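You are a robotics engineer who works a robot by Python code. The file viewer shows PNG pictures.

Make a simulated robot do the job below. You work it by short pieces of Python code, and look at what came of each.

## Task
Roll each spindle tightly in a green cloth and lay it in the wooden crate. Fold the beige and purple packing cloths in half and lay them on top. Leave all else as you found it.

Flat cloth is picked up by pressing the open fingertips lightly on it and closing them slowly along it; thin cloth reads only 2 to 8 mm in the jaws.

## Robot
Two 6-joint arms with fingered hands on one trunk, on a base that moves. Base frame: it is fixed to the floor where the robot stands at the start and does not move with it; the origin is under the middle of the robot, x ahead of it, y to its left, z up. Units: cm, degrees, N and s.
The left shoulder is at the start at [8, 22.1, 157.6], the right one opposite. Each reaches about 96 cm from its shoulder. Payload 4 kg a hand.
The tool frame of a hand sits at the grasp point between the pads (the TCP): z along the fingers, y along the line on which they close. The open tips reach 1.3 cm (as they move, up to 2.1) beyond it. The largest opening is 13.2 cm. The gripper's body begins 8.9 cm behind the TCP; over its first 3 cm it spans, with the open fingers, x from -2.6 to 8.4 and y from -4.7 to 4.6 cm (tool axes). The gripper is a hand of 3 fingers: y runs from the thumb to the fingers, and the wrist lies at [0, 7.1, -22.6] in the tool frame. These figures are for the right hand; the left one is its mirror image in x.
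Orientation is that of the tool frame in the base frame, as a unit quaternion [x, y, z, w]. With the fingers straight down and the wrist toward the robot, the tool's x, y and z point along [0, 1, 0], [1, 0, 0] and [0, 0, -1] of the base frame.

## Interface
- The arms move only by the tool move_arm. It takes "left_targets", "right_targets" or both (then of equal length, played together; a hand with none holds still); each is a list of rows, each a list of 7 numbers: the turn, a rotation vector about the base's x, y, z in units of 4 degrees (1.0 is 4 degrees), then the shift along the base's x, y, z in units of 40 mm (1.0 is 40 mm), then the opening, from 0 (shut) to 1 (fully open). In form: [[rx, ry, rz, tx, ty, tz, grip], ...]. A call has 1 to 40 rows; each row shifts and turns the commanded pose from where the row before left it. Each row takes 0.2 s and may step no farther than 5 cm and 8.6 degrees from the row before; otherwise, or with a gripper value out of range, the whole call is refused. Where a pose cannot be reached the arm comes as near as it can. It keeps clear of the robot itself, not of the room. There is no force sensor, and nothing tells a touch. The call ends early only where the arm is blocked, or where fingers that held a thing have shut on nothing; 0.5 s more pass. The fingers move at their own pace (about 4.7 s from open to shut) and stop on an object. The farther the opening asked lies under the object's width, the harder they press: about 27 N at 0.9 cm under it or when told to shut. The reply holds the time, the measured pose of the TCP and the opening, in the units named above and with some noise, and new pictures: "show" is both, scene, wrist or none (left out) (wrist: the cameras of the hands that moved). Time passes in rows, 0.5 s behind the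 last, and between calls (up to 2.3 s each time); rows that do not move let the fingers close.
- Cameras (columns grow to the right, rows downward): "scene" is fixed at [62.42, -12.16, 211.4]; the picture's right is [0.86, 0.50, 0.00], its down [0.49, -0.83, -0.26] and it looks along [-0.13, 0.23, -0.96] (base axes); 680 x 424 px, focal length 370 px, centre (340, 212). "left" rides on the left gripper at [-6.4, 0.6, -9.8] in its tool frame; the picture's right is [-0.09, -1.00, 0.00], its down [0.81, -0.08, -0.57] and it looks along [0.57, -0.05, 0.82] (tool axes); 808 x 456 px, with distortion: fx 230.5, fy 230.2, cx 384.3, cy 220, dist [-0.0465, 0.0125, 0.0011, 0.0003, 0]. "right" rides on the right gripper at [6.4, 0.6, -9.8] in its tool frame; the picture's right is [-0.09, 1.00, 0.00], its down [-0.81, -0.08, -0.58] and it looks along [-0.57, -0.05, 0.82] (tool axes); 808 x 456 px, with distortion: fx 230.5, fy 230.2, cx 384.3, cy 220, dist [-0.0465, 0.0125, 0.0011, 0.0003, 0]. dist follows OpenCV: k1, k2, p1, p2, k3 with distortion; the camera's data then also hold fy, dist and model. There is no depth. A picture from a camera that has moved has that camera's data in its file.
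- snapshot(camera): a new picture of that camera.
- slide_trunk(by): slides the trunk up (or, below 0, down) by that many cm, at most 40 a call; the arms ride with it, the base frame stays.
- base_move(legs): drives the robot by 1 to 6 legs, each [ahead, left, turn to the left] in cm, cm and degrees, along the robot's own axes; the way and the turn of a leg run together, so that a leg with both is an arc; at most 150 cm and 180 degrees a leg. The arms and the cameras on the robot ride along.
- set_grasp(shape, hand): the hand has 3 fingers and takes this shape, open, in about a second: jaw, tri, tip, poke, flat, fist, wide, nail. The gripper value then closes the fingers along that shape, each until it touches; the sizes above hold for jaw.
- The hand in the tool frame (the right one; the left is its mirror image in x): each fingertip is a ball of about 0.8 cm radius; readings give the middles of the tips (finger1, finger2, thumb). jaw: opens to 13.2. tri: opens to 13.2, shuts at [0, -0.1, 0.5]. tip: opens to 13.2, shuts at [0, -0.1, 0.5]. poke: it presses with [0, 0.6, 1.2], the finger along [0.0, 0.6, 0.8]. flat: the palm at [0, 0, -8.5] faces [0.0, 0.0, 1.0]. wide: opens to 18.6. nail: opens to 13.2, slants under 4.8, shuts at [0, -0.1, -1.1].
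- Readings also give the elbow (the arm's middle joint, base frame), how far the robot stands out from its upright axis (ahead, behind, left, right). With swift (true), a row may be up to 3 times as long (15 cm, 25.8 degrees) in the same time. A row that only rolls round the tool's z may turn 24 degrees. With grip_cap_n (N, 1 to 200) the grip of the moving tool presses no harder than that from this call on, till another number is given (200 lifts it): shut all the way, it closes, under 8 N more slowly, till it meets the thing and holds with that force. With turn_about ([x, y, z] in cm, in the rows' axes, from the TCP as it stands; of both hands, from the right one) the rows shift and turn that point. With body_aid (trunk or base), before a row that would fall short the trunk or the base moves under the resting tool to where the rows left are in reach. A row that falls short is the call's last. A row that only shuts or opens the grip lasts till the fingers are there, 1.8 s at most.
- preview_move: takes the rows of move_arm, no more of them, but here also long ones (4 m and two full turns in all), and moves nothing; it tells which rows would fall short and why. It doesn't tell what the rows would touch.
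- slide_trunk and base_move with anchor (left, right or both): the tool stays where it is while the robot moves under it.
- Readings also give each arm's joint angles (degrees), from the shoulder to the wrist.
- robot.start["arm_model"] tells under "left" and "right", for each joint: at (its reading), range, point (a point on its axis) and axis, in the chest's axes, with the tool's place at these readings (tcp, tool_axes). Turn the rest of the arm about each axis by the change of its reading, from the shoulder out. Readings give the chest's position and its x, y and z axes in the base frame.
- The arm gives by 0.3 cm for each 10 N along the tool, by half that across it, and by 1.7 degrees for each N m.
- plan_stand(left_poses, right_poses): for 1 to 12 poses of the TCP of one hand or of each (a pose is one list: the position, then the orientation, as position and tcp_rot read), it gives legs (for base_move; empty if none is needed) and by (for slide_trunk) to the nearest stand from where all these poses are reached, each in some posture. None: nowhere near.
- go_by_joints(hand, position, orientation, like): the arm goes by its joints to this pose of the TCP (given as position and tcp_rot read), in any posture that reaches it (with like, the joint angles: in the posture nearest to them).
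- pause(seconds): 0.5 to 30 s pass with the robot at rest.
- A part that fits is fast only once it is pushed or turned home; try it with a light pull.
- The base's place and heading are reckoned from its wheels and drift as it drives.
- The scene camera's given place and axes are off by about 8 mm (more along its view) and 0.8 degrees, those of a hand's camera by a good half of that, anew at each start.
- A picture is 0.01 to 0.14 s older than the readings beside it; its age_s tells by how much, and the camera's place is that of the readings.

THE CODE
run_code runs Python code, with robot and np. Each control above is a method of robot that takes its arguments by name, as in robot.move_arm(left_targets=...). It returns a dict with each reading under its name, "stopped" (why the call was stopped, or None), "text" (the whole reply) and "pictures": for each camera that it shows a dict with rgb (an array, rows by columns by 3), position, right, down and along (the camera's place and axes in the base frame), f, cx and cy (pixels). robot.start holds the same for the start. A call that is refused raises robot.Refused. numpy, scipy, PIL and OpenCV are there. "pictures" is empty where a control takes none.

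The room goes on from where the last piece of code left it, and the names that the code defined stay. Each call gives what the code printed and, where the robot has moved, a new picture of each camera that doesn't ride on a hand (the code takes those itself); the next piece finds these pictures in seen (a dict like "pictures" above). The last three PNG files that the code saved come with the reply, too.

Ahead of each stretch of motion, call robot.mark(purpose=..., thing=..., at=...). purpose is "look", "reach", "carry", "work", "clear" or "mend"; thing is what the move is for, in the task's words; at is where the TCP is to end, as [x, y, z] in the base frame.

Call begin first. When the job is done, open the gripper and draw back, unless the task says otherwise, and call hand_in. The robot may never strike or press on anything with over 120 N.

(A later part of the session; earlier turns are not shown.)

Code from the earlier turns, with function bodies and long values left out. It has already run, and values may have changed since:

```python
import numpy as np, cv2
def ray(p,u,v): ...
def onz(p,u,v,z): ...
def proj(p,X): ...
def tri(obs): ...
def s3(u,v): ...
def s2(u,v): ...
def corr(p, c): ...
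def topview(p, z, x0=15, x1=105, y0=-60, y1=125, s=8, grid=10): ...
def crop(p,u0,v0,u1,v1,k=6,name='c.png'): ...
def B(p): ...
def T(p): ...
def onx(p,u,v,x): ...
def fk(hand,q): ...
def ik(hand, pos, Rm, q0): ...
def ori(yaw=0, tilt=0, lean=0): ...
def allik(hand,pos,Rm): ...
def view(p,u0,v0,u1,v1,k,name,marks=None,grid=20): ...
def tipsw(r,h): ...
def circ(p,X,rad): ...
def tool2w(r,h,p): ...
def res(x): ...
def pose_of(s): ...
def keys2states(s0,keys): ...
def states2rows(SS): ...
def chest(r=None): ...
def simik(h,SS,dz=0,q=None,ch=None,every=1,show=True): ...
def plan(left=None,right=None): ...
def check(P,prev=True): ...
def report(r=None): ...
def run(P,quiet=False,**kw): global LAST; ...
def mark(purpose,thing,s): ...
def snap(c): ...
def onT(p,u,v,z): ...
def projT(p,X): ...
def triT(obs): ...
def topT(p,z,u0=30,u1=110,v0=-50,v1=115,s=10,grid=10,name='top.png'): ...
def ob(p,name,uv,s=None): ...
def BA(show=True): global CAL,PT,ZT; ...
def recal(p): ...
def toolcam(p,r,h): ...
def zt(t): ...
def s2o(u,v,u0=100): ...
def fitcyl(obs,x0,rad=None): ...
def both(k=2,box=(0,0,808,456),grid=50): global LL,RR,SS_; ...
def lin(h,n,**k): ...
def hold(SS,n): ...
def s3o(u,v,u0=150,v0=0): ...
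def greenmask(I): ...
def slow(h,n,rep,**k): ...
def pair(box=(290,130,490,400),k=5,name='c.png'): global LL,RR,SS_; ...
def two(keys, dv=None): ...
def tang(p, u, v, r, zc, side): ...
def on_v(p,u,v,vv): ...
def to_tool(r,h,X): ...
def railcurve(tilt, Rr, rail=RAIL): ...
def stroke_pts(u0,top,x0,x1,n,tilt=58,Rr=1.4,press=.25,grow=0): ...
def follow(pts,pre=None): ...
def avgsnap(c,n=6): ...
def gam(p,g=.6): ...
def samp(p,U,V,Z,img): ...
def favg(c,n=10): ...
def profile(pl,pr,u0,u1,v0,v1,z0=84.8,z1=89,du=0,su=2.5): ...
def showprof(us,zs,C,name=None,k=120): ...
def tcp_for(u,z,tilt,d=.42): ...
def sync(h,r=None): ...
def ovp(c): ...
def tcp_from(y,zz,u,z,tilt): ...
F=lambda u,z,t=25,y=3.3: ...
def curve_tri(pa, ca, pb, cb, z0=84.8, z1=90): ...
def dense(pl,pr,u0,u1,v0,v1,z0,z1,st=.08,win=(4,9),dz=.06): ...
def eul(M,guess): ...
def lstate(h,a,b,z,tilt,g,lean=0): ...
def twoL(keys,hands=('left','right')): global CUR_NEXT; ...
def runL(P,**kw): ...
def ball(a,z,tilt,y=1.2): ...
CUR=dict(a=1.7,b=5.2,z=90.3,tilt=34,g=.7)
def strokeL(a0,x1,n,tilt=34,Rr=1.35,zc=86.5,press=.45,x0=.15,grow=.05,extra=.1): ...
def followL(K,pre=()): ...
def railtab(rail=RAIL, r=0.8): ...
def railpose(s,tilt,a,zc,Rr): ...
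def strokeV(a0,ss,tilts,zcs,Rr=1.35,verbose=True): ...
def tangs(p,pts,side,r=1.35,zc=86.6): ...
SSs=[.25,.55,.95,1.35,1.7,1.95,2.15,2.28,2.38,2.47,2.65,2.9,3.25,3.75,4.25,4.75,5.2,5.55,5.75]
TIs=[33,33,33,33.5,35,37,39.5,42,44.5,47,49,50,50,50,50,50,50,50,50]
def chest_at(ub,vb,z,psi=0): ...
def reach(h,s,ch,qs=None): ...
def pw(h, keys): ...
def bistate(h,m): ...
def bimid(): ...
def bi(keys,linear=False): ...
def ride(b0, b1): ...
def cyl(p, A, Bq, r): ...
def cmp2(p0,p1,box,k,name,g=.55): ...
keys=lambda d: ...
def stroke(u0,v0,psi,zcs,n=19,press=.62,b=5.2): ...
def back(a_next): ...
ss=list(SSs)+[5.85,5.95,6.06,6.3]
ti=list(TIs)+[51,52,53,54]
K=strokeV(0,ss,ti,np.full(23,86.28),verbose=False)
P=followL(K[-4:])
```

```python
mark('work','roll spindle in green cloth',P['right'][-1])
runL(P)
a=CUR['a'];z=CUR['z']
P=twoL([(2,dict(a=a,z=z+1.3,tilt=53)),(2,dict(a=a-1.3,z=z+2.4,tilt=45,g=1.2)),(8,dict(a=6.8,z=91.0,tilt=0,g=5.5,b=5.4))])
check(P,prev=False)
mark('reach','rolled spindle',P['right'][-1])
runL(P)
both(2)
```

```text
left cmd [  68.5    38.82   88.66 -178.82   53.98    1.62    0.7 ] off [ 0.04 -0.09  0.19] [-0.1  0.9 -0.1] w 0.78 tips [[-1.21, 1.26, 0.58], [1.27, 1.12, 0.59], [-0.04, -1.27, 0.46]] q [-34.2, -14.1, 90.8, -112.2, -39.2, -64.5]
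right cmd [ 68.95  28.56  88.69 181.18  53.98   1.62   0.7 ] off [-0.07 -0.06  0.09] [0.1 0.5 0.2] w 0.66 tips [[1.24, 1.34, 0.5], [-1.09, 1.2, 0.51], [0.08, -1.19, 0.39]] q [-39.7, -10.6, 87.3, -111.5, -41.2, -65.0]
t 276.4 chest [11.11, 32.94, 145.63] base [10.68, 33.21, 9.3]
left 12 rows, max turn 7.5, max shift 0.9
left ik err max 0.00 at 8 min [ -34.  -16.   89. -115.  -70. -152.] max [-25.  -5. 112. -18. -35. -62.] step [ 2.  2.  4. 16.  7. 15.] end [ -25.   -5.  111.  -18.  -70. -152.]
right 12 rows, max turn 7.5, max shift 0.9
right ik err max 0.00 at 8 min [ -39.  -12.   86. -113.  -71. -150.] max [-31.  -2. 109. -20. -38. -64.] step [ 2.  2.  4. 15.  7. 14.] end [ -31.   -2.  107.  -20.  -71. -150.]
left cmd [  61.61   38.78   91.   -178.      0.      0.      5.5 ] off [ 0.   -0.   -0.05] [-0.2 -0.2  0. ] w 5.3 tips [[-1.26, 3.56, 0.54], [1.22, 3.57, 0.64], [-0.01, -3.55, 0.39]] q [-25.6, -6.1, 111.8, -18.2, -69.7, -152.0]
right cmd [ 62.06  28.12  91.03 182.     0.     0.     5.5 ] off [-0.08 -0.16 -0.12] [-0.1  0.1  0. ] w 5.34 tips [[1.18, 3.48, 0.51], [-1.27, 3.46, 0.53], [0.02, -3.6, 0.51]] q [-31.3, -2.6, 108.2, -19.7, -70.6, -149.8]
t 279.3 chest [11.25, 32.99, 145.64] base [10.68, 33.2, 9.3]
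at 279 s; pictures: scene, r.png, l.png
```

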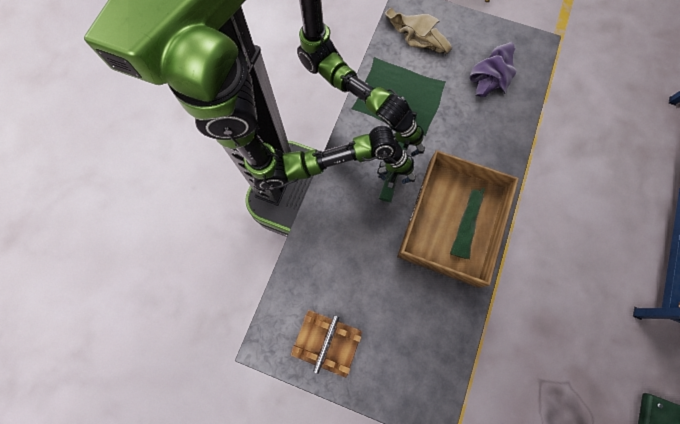

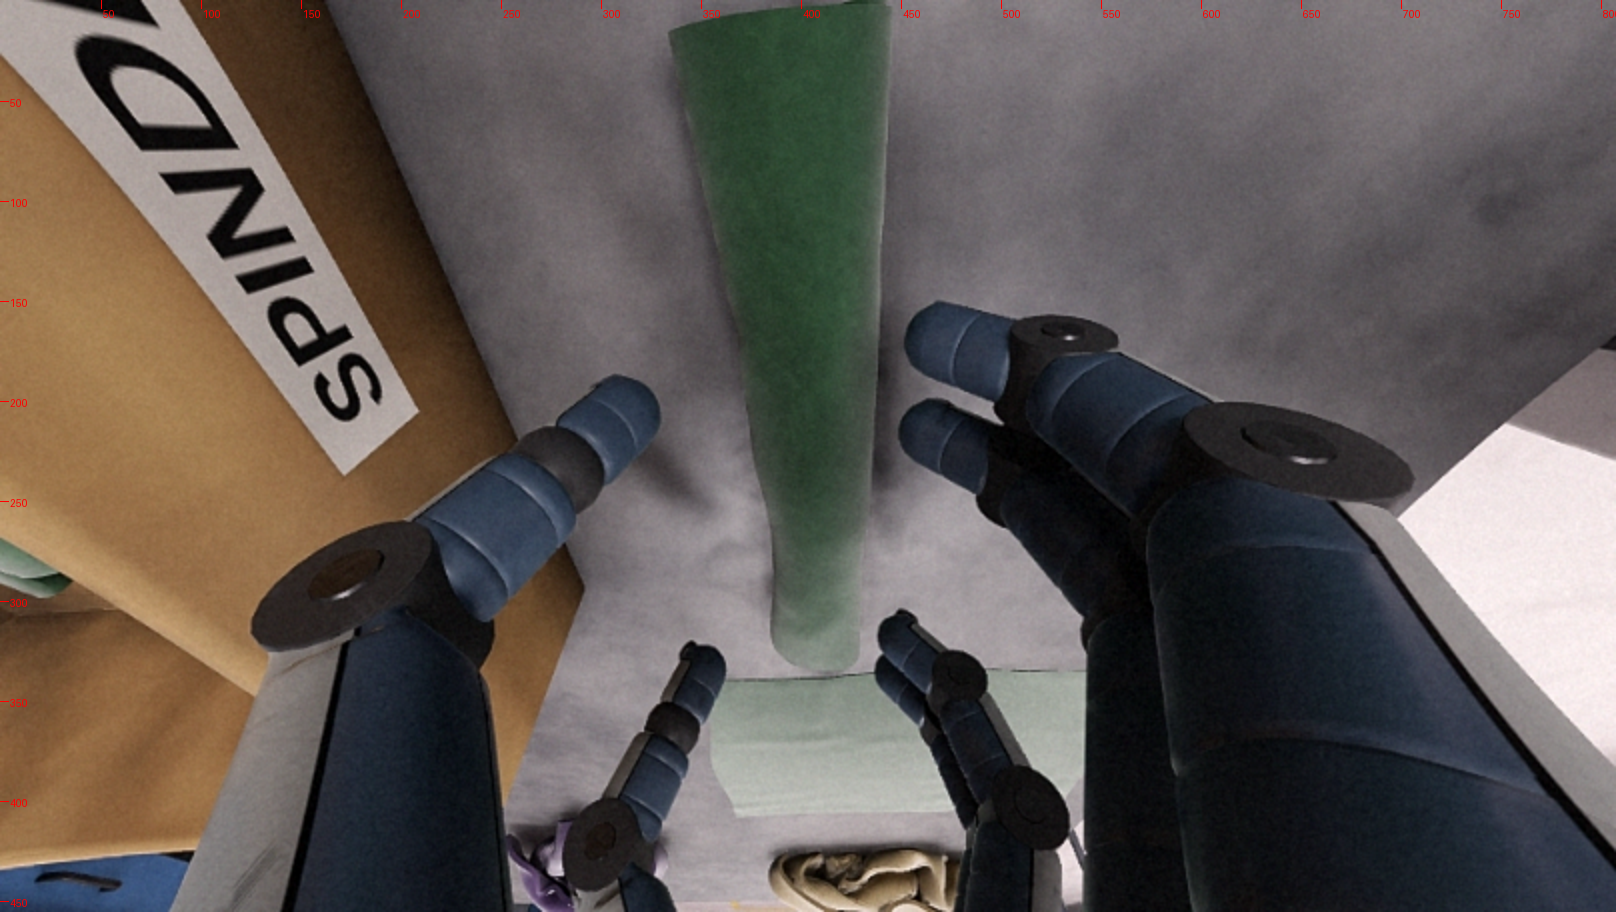

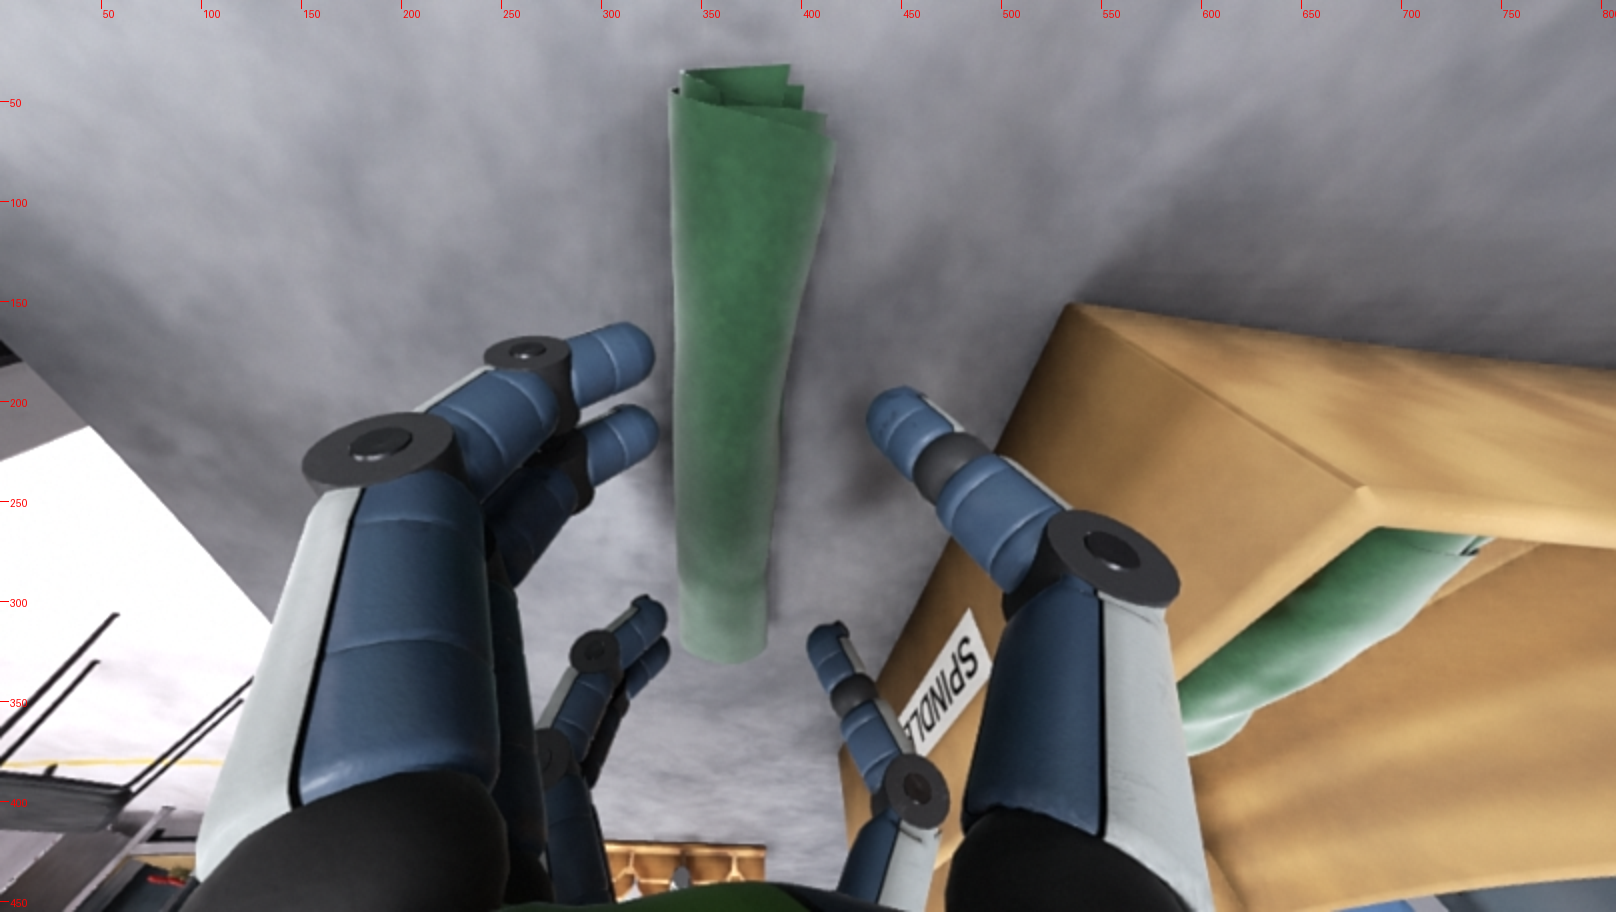

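```python
for r,zc in ((1.6,86.75),):
    tangs(LL,[(669,92),(672,200),(674,330),(674,450),(679,580),(681,635)],-1,r,zc)
    tangs(LL,[(835,145),(820,230),(790,350),(777,470),(767,580),(767,640)],1,r,zc)
    tangs(RR,[(890,10),(886,160),(880,310),(872,460),(862,560),(859,640)],-1,r,zc)
    tangs(RR,[(670,38),(700,180),(735,310),(752,450),(771,540),(771,635)],1,r,zc)
print(onT(LL,*s2(740,68),85.4),onT(LL,*s2(750,110),87.5),onT(RR,*s2(780,12),87.5),onT(LL,*s2(724,663),88.2),onT(RR,*s2(820,670),88.2))
print(triT([(LL,*s2(724,663)),(RR,*s2(780,12))]))
```

```text
[(60.29, 45.1), (60.41, 42.7), (60.52, 39.0), (60.57, 34.4), (60.86, 26.8), (61.02, 22.3)]
[(61.27, 44.5), (61.28, 42.4), (61.01, 38.8), (61.28, 33.9), (61.72, 27.4), (62.35, 22.6)]
[(61.16, 20.9), (61.02, 23.6), (60.88, 27.1), (60.71, 32.3), (60.71, 37.3), (60.46, 42.9)]
[(62.5, 21.1), (62.22, 23.8), (61.68, 27.0), (61.55, 31.8), (61.13, 36.3), (61.45, 42.7)]
[60.25874046 45.83752884 85.4       ] [60.6787336  44.93110057 87.5       ] [61.8133887  20.91024111 87.5       ] [61.78002458 22.09124483 88.2       ] [60.83716979 43.57173549 88.2       ]
(array([61.82, 20.92, 87.56]), [0.0, 0.0])
at 279 s; pictures: none, as the robot has not moved
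```

```python
P=bi([(5,dict(u=61.05,v=33.25,z=87.2,psi=2.7,tilt=-1.5,b=5.4)),(3,dict(z=86.3))])
mark('reach','rolled spindle',P['right'][-1])
run(P)
P=bi([(11,dict(z=85.95,g=1.0)),(2,dict())],linear=True)
run(P)
pair((270,10,520,400),4)
```

```text
left cmd [  60.8    38.64   86.3  -177.3    -1.5    -0.07    5.5 ] off [ 0.02 -0.05  0.15] [-0.2 -0.3 -0.1] w 5.38 tips [[-1.26, 3.56, 0.54], [1.21, 3.54, 0.53], [-0.01, -3.55, 0.39]] q [-26.1, -6.8, 105.2, -19.2, -64.2, -148.6]
right cmd [ 61.3   27.86  86.3  182.7   -1.5   -0.07   5.5 ] off [-0.03 -0.11  0.17] [ 0.2 -0.8 -0.3] w 5.38 tips [[1.18, 3.48, 0.51], [-1.27, 3.46, 0.53], [-0.03, -3.66, 0.33]] q [-31.1, -3.9, 102.2, -20.0, -64.1, -147.7]
t 281.4 chest [11.08, 32.95, 145.65] base [10.67, 33.2, 9.3]
left cmd [  60.8    38.64   85.95 -177.3    -1.5    -0.07    1.  ] off [ 0.04 -0.05  0.35] [-0.2  0.1 -0.4] w 2.89 tips [[-1.24, 2.2, 0.38], [1.22, 2.17, 0.54], [0.02, -1.89, 0.17]] q [-25.9, -6.6, 104.8, -18.6, -64.2, -149.1]
right cmd [ 61.3   27.86  85.95 182.7   -1.5   -0.07   1.  ] off [-0.1  -0.09  0.27] [ 0.1  0.2 -0.1] w 2.65 tips [[1.2, 1.7, 0.45], [-1.15, 2.03, 0.37], [0.05, -1.49, 0.13]] q [-30.8, -3.5, 101.5, -19.1, -64.5, -148.3]
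t 285.5 chest [11.06, 32.94, 145.64] base [10.67, 33.2, 9.3]
at 286 s; pictures: scene, c.png
```

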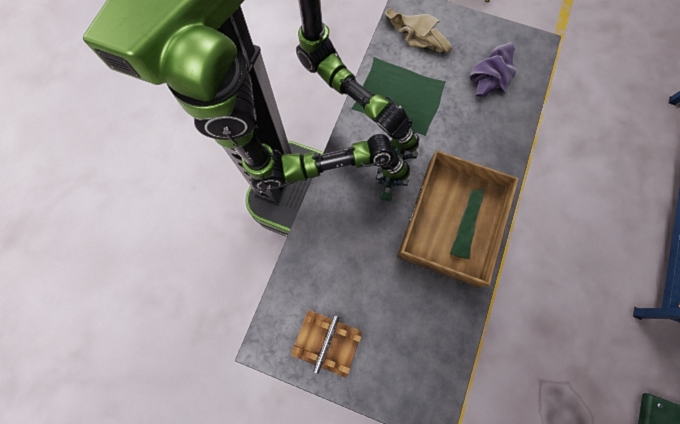

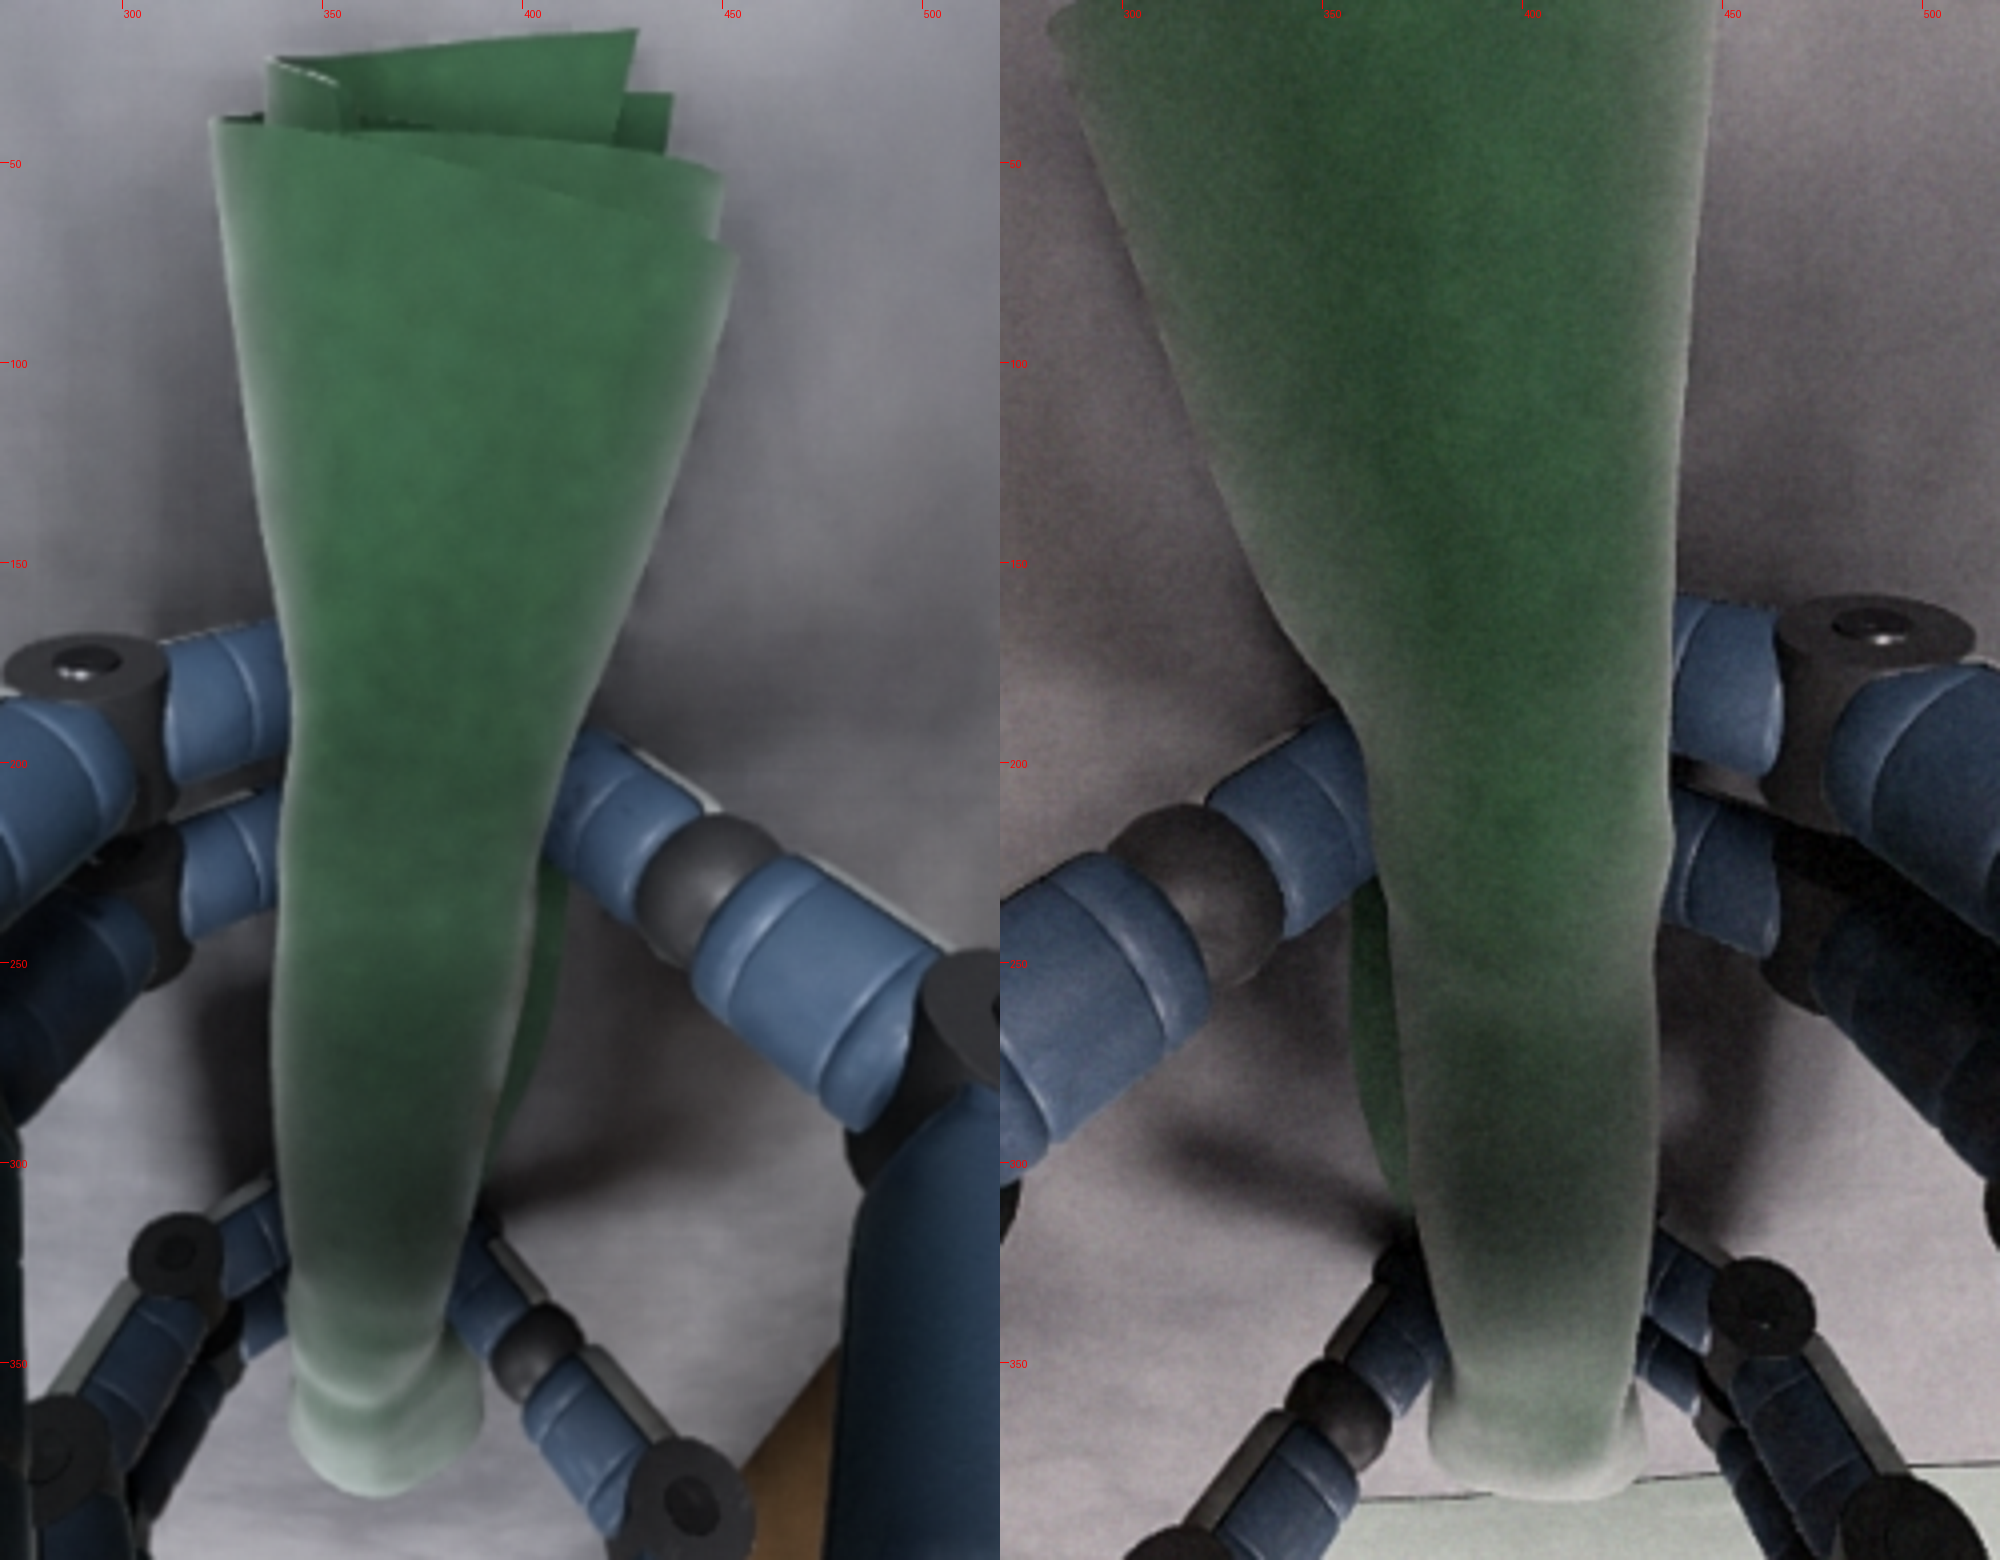

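```python
r=robot.snapshot(camera='left');print(r['text'][:1500])
pair((270,10,520,400),4)
```

```text
taken
at 286 s; pictures: c.png
```

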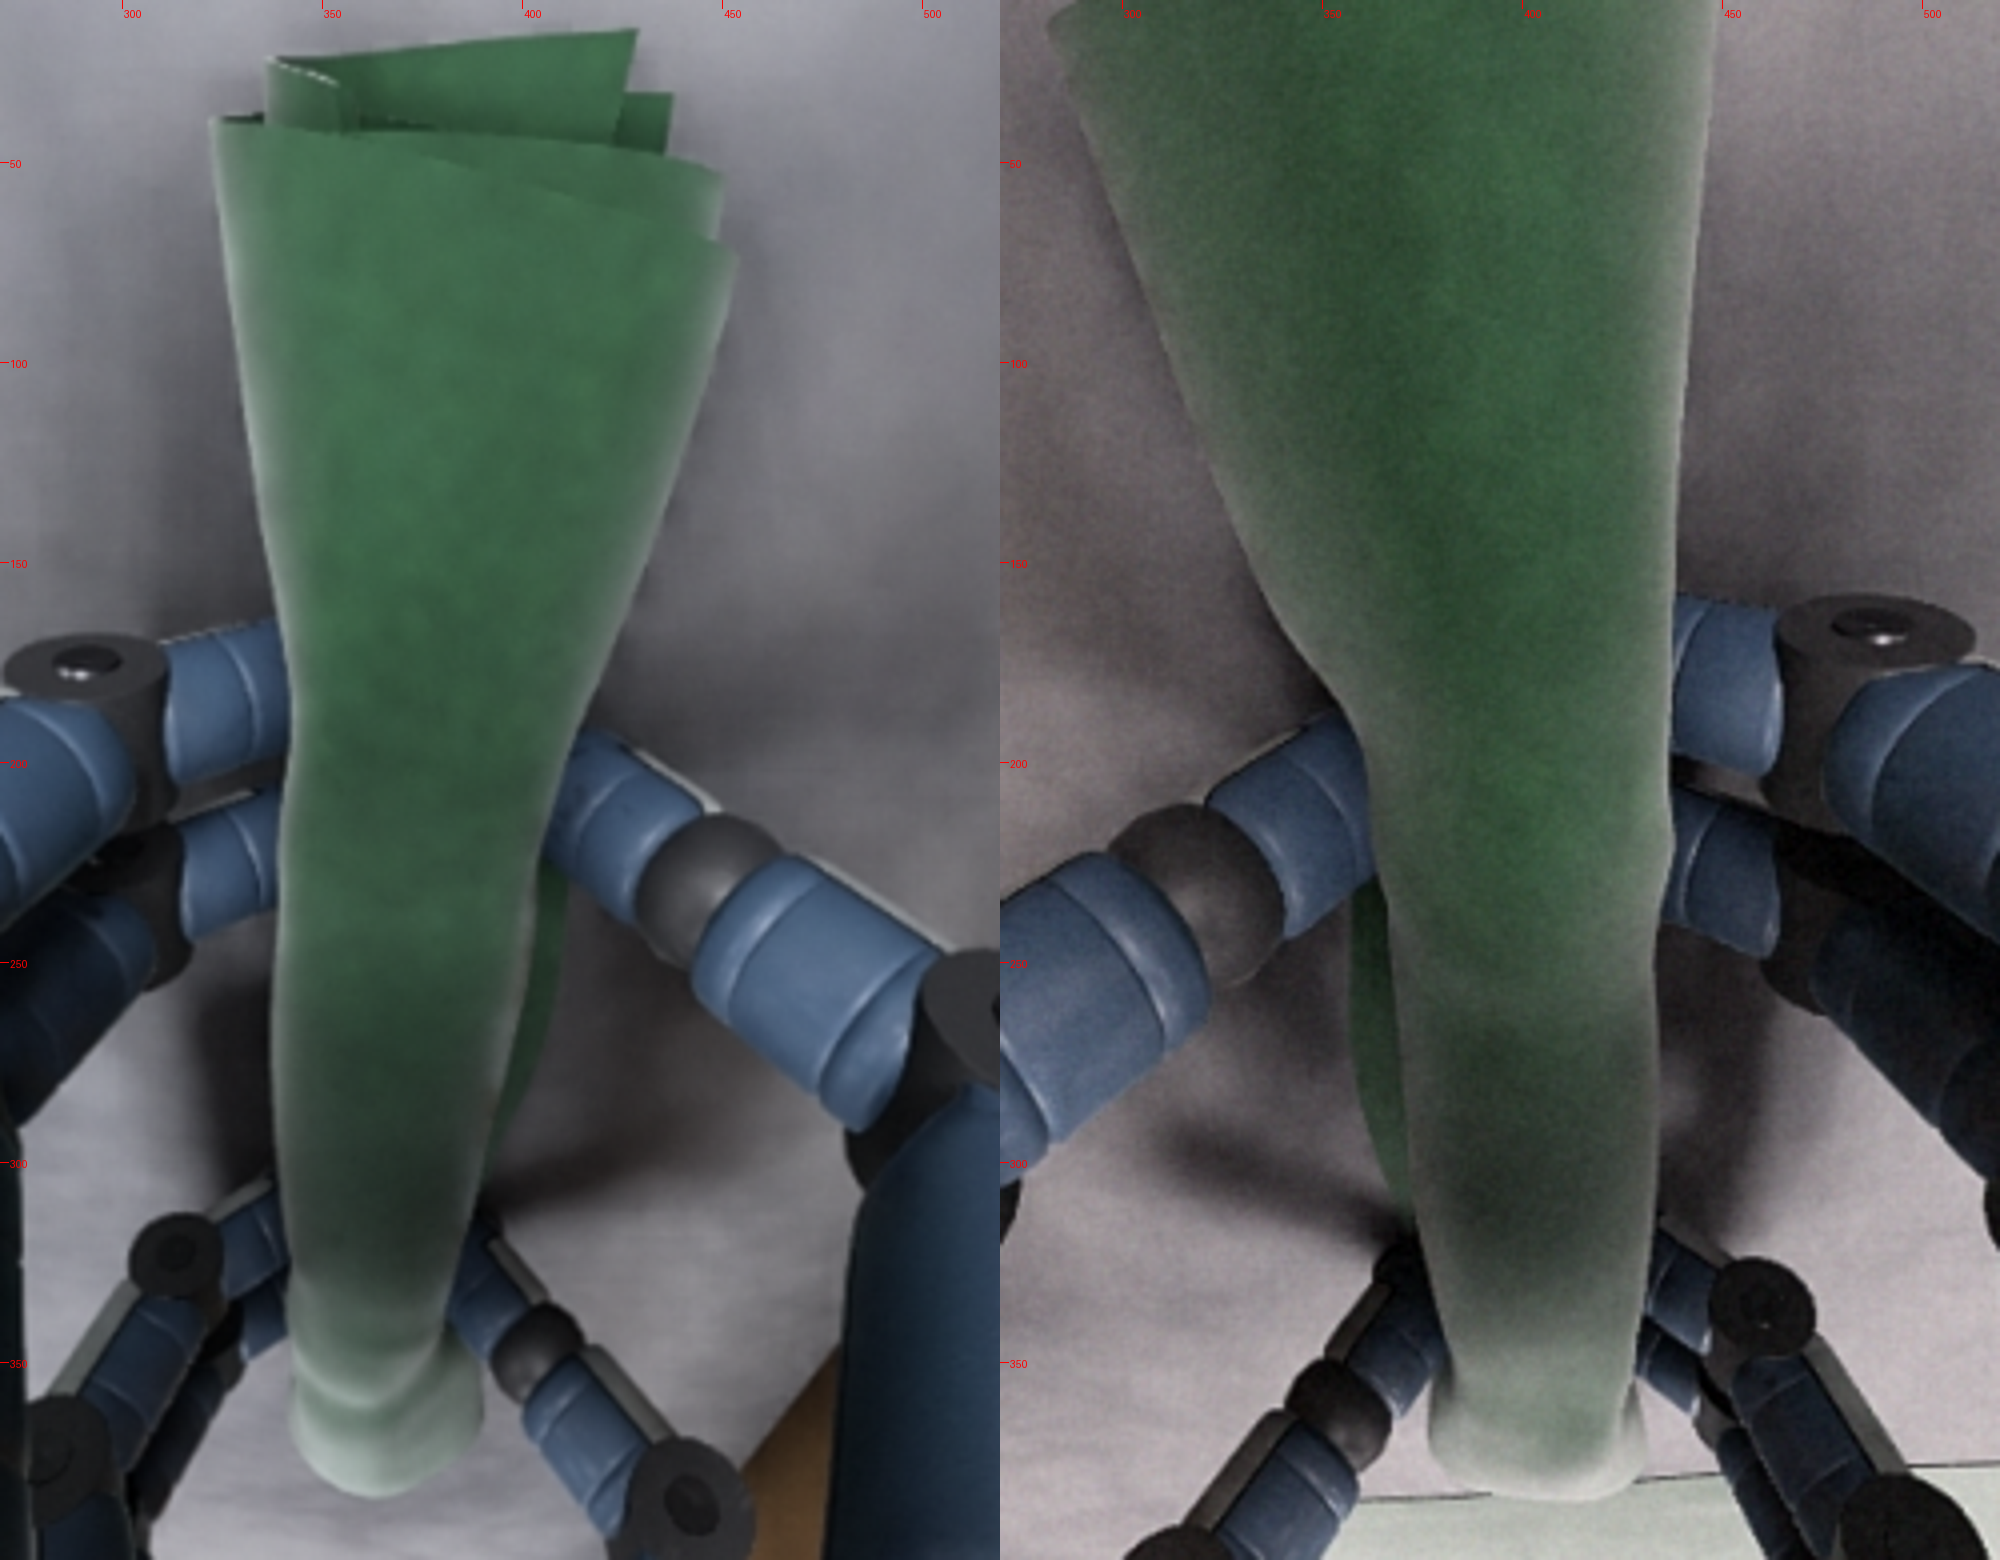

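```python
mark('carry','rolled spindle',[85.6,18.4,87.5])
P=bi([(2,dict(z=86.7)),(3,dict(z=89.0))])
run(P)
pair((270,10,520,400),4)
```

```text
left cmd [  60.8    38.64   89.   -177.3    -1.5    -0.07    1.  ] off [-0.07 -0.01 -0.04] [ 0.1 -0.1  0.1] w 2.85 tips [[-1.27, 2.15, 0.41], [1.22, 2.17, 0.54], [-0.02, -1.82, 0.17]] q [-26.3, -6.7, 109.4, -18.8, -68.6, -149.9]
right cmd [ 61.3   27.86  89.   182.7   -1.5   -0.07   1.  ] off [-0.1  -0.14 -0.11] [-0.  -0.  -0.1] w 2.22 tips [[1.19, 1.28, 0.31], [-1.25, 1.68, 0.44], [0.02, -1.1, 0.03]] q [-31.0, -3.6, 106.2, -18.8, -68.7, -149.6]
t 287.6 chest [11.28, 33.0, 145.63] base [10.68, 33.21, 9.3]
at 288 s; pictures: scene, c.png
```

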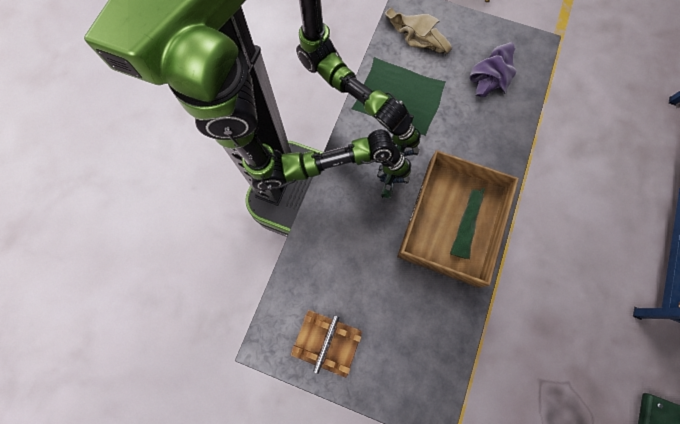

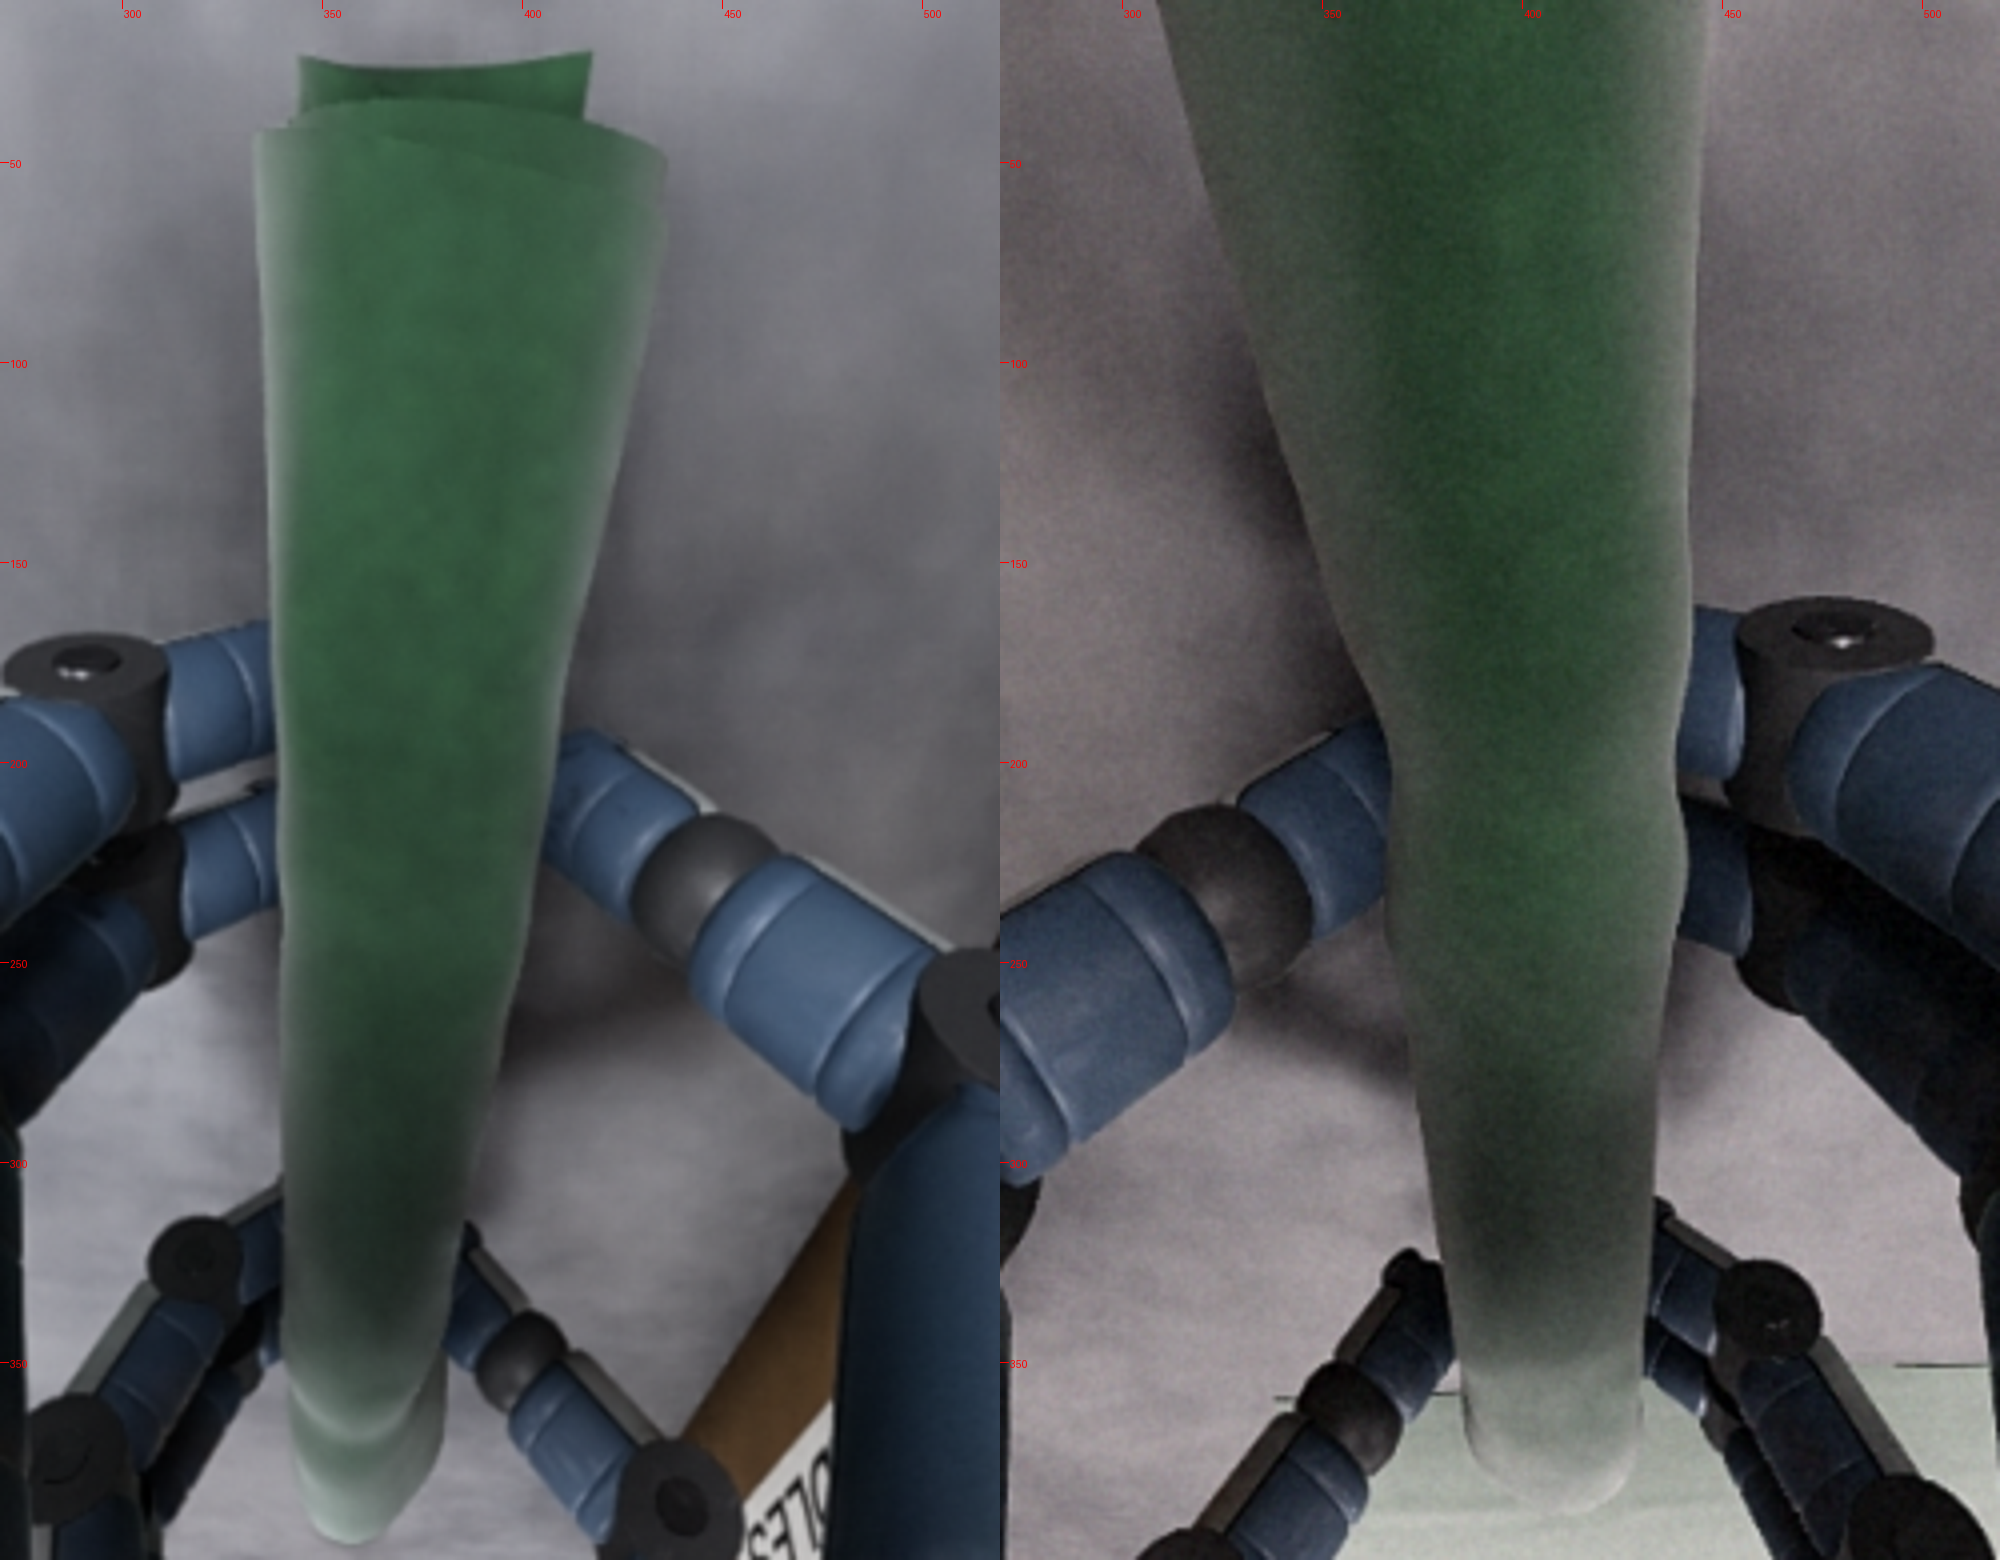

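```python
S_=favg('scene',4)
topT(S_,87,66,106,-2,48,20,5,'top.png')
keys=[(6,dict(u=63.5,v=32,z=99,psi=2)),(6,dict(u=75,v=27,z=101,psi=1,tilt=2)),(6,dict(u=84.6,v=23.6,z=96.5,psi=0,tilt=5)),(5,dict(u=85.2,z=90.0))]
P=bi(keys);check(P)
```

```text
left 23 rows, max turn 0.8, max shift 2.6
left ik err max 0.00 at 1 min [ -26.   -6.   56.  -23.  -85. -157.] max [ -25.   33.  117.  -17.  -49. -147.] step [0. 3. 6. 1. 4. 1.] end [ -25.   33.   56.  -23.  -49. -147.]
right 23 rows, max turn 0.8, max shift 2.5
right ik err max 0.00 at 23 min [ -31.   -3.   71.  -19.  -84. -169.] max [ -10.   24.  116.   -8.  -50. -150.] step [2. 2. 4. 1. 4. 2.] end [ -10.   24.   71.   -9.  -50. -167.]
every row is in reach
left fingertips at the last pose, as now bent (base frame): [[77.4, 42.6, 89.3], [77.8, 40.2, 89.3], [81.3, 42.0, 89.9]]
right fingertips at the last pose, as now bent (base frame): [[80.5, 29.7, 89.6], [79.8, 32.0, 89.5], [82.0, 31.1, 90.1]]
at 288 s; pictures: scene, top.png
```

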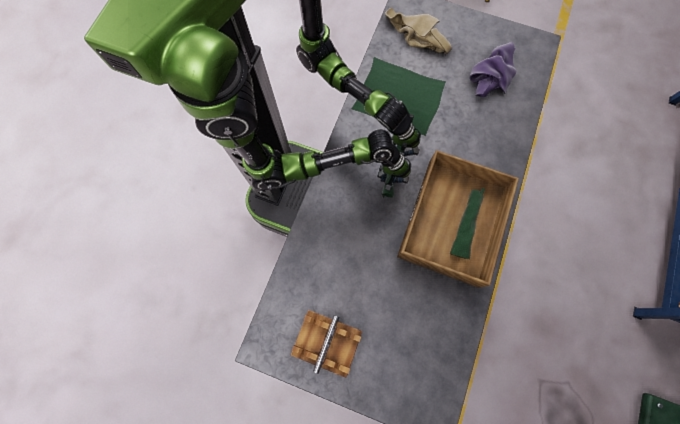

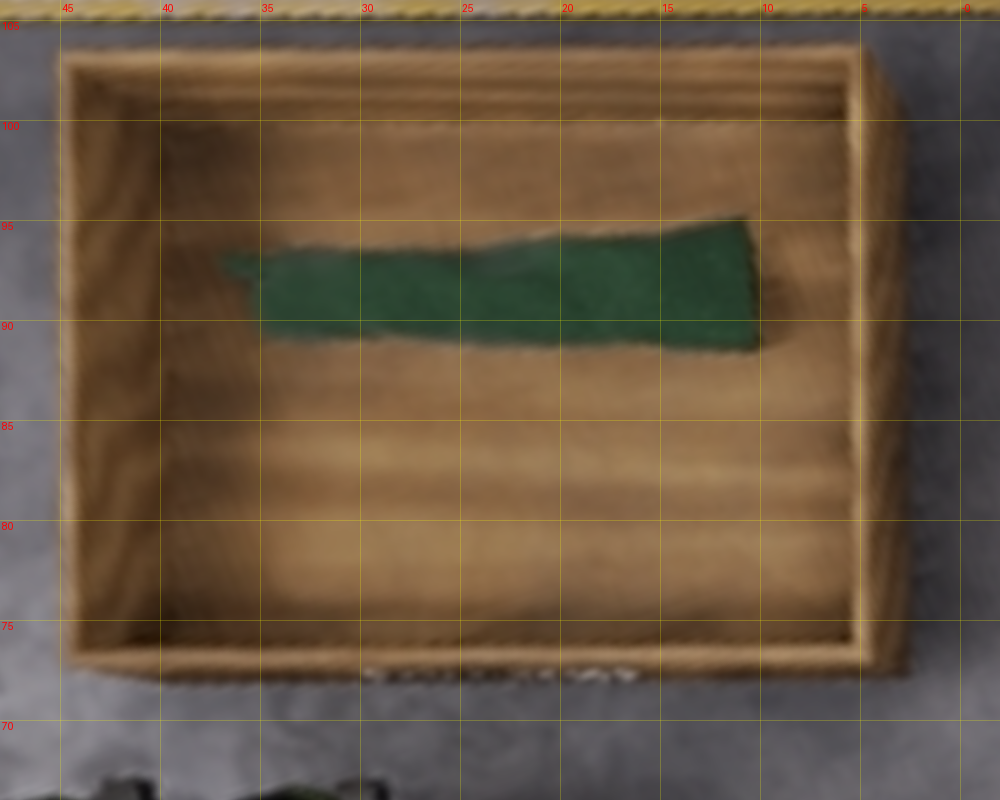

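```python
keys=[(6,dict(u=63.5,v=32,z=99,psi=2)),(6,dict(u=75,v=27,z=101,psi=1,tilt=3)),(6,dict(u=84.4,v=23.6,z=96.5,psi=0,tilt=5)),(5,dict(u=85.1,z=90.0)),(4,dict(z=87.65))]
P=bi(keys);check(P,prev=False)
mark('carry','rolled spindle',P['right'][-1])
run(P)
both(2)
```

```text
left 27 rows, max turn 1.0, max shift 2.6
left ik err max 0.00 at 27 min [ -26.   -6.   51.  -25.  -85. -156.] max [ -25.   34.  117.  -17.  -45. -144.] step [0. 3. 6. 1. 4. 1.] end [ -25.   34.   51.  -25.  -45. -144.]
right 27 rows, max turn 1.0, max shift 2.5
right ik err max 0.00 at 1 min [ -31.   -3.   66.  -19.  -84. -169.] max [ -10.   24.  116.   -8.  -46. -150.] step [2. 2. 4. 1. 4. 2.] end [ -10.   24.   66.  -10.  -46. -166.]
left cmd [  85.1    29.     87.65 -180.      5.      0.      1.  ] off [-0.02 -0.04 -0.03] [0.1 0.1 0.3] w 2.81 tips [[-1.22, 2.07, 0.55], [1.27, 2.13, 0.33], [-0.03, -1.75, 0.21]] q [-25.3, 32.7, 52.9, -24.7, -46.1, -144.0]
right cmd [ 85.1   18.2   87.65 180.     5.     0.     1.  ] off [-0.05 -0.15 -0.08] [-0.1  0.2 -0.2] w 0.78 tips [[1.23, 1.35, 0.43], [-1.23, 1.49, 0.55], [-0.04, -1.28, 0.57]] q [-9.9, 23.1, 68.3, -10.1, -47.3, -165.8]
t 294.8 chest [11.52, 32.95, 145.63] base [10.67, 33.2, 9.3]
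at 295 s; pictures: scene, r.png, l.png
```

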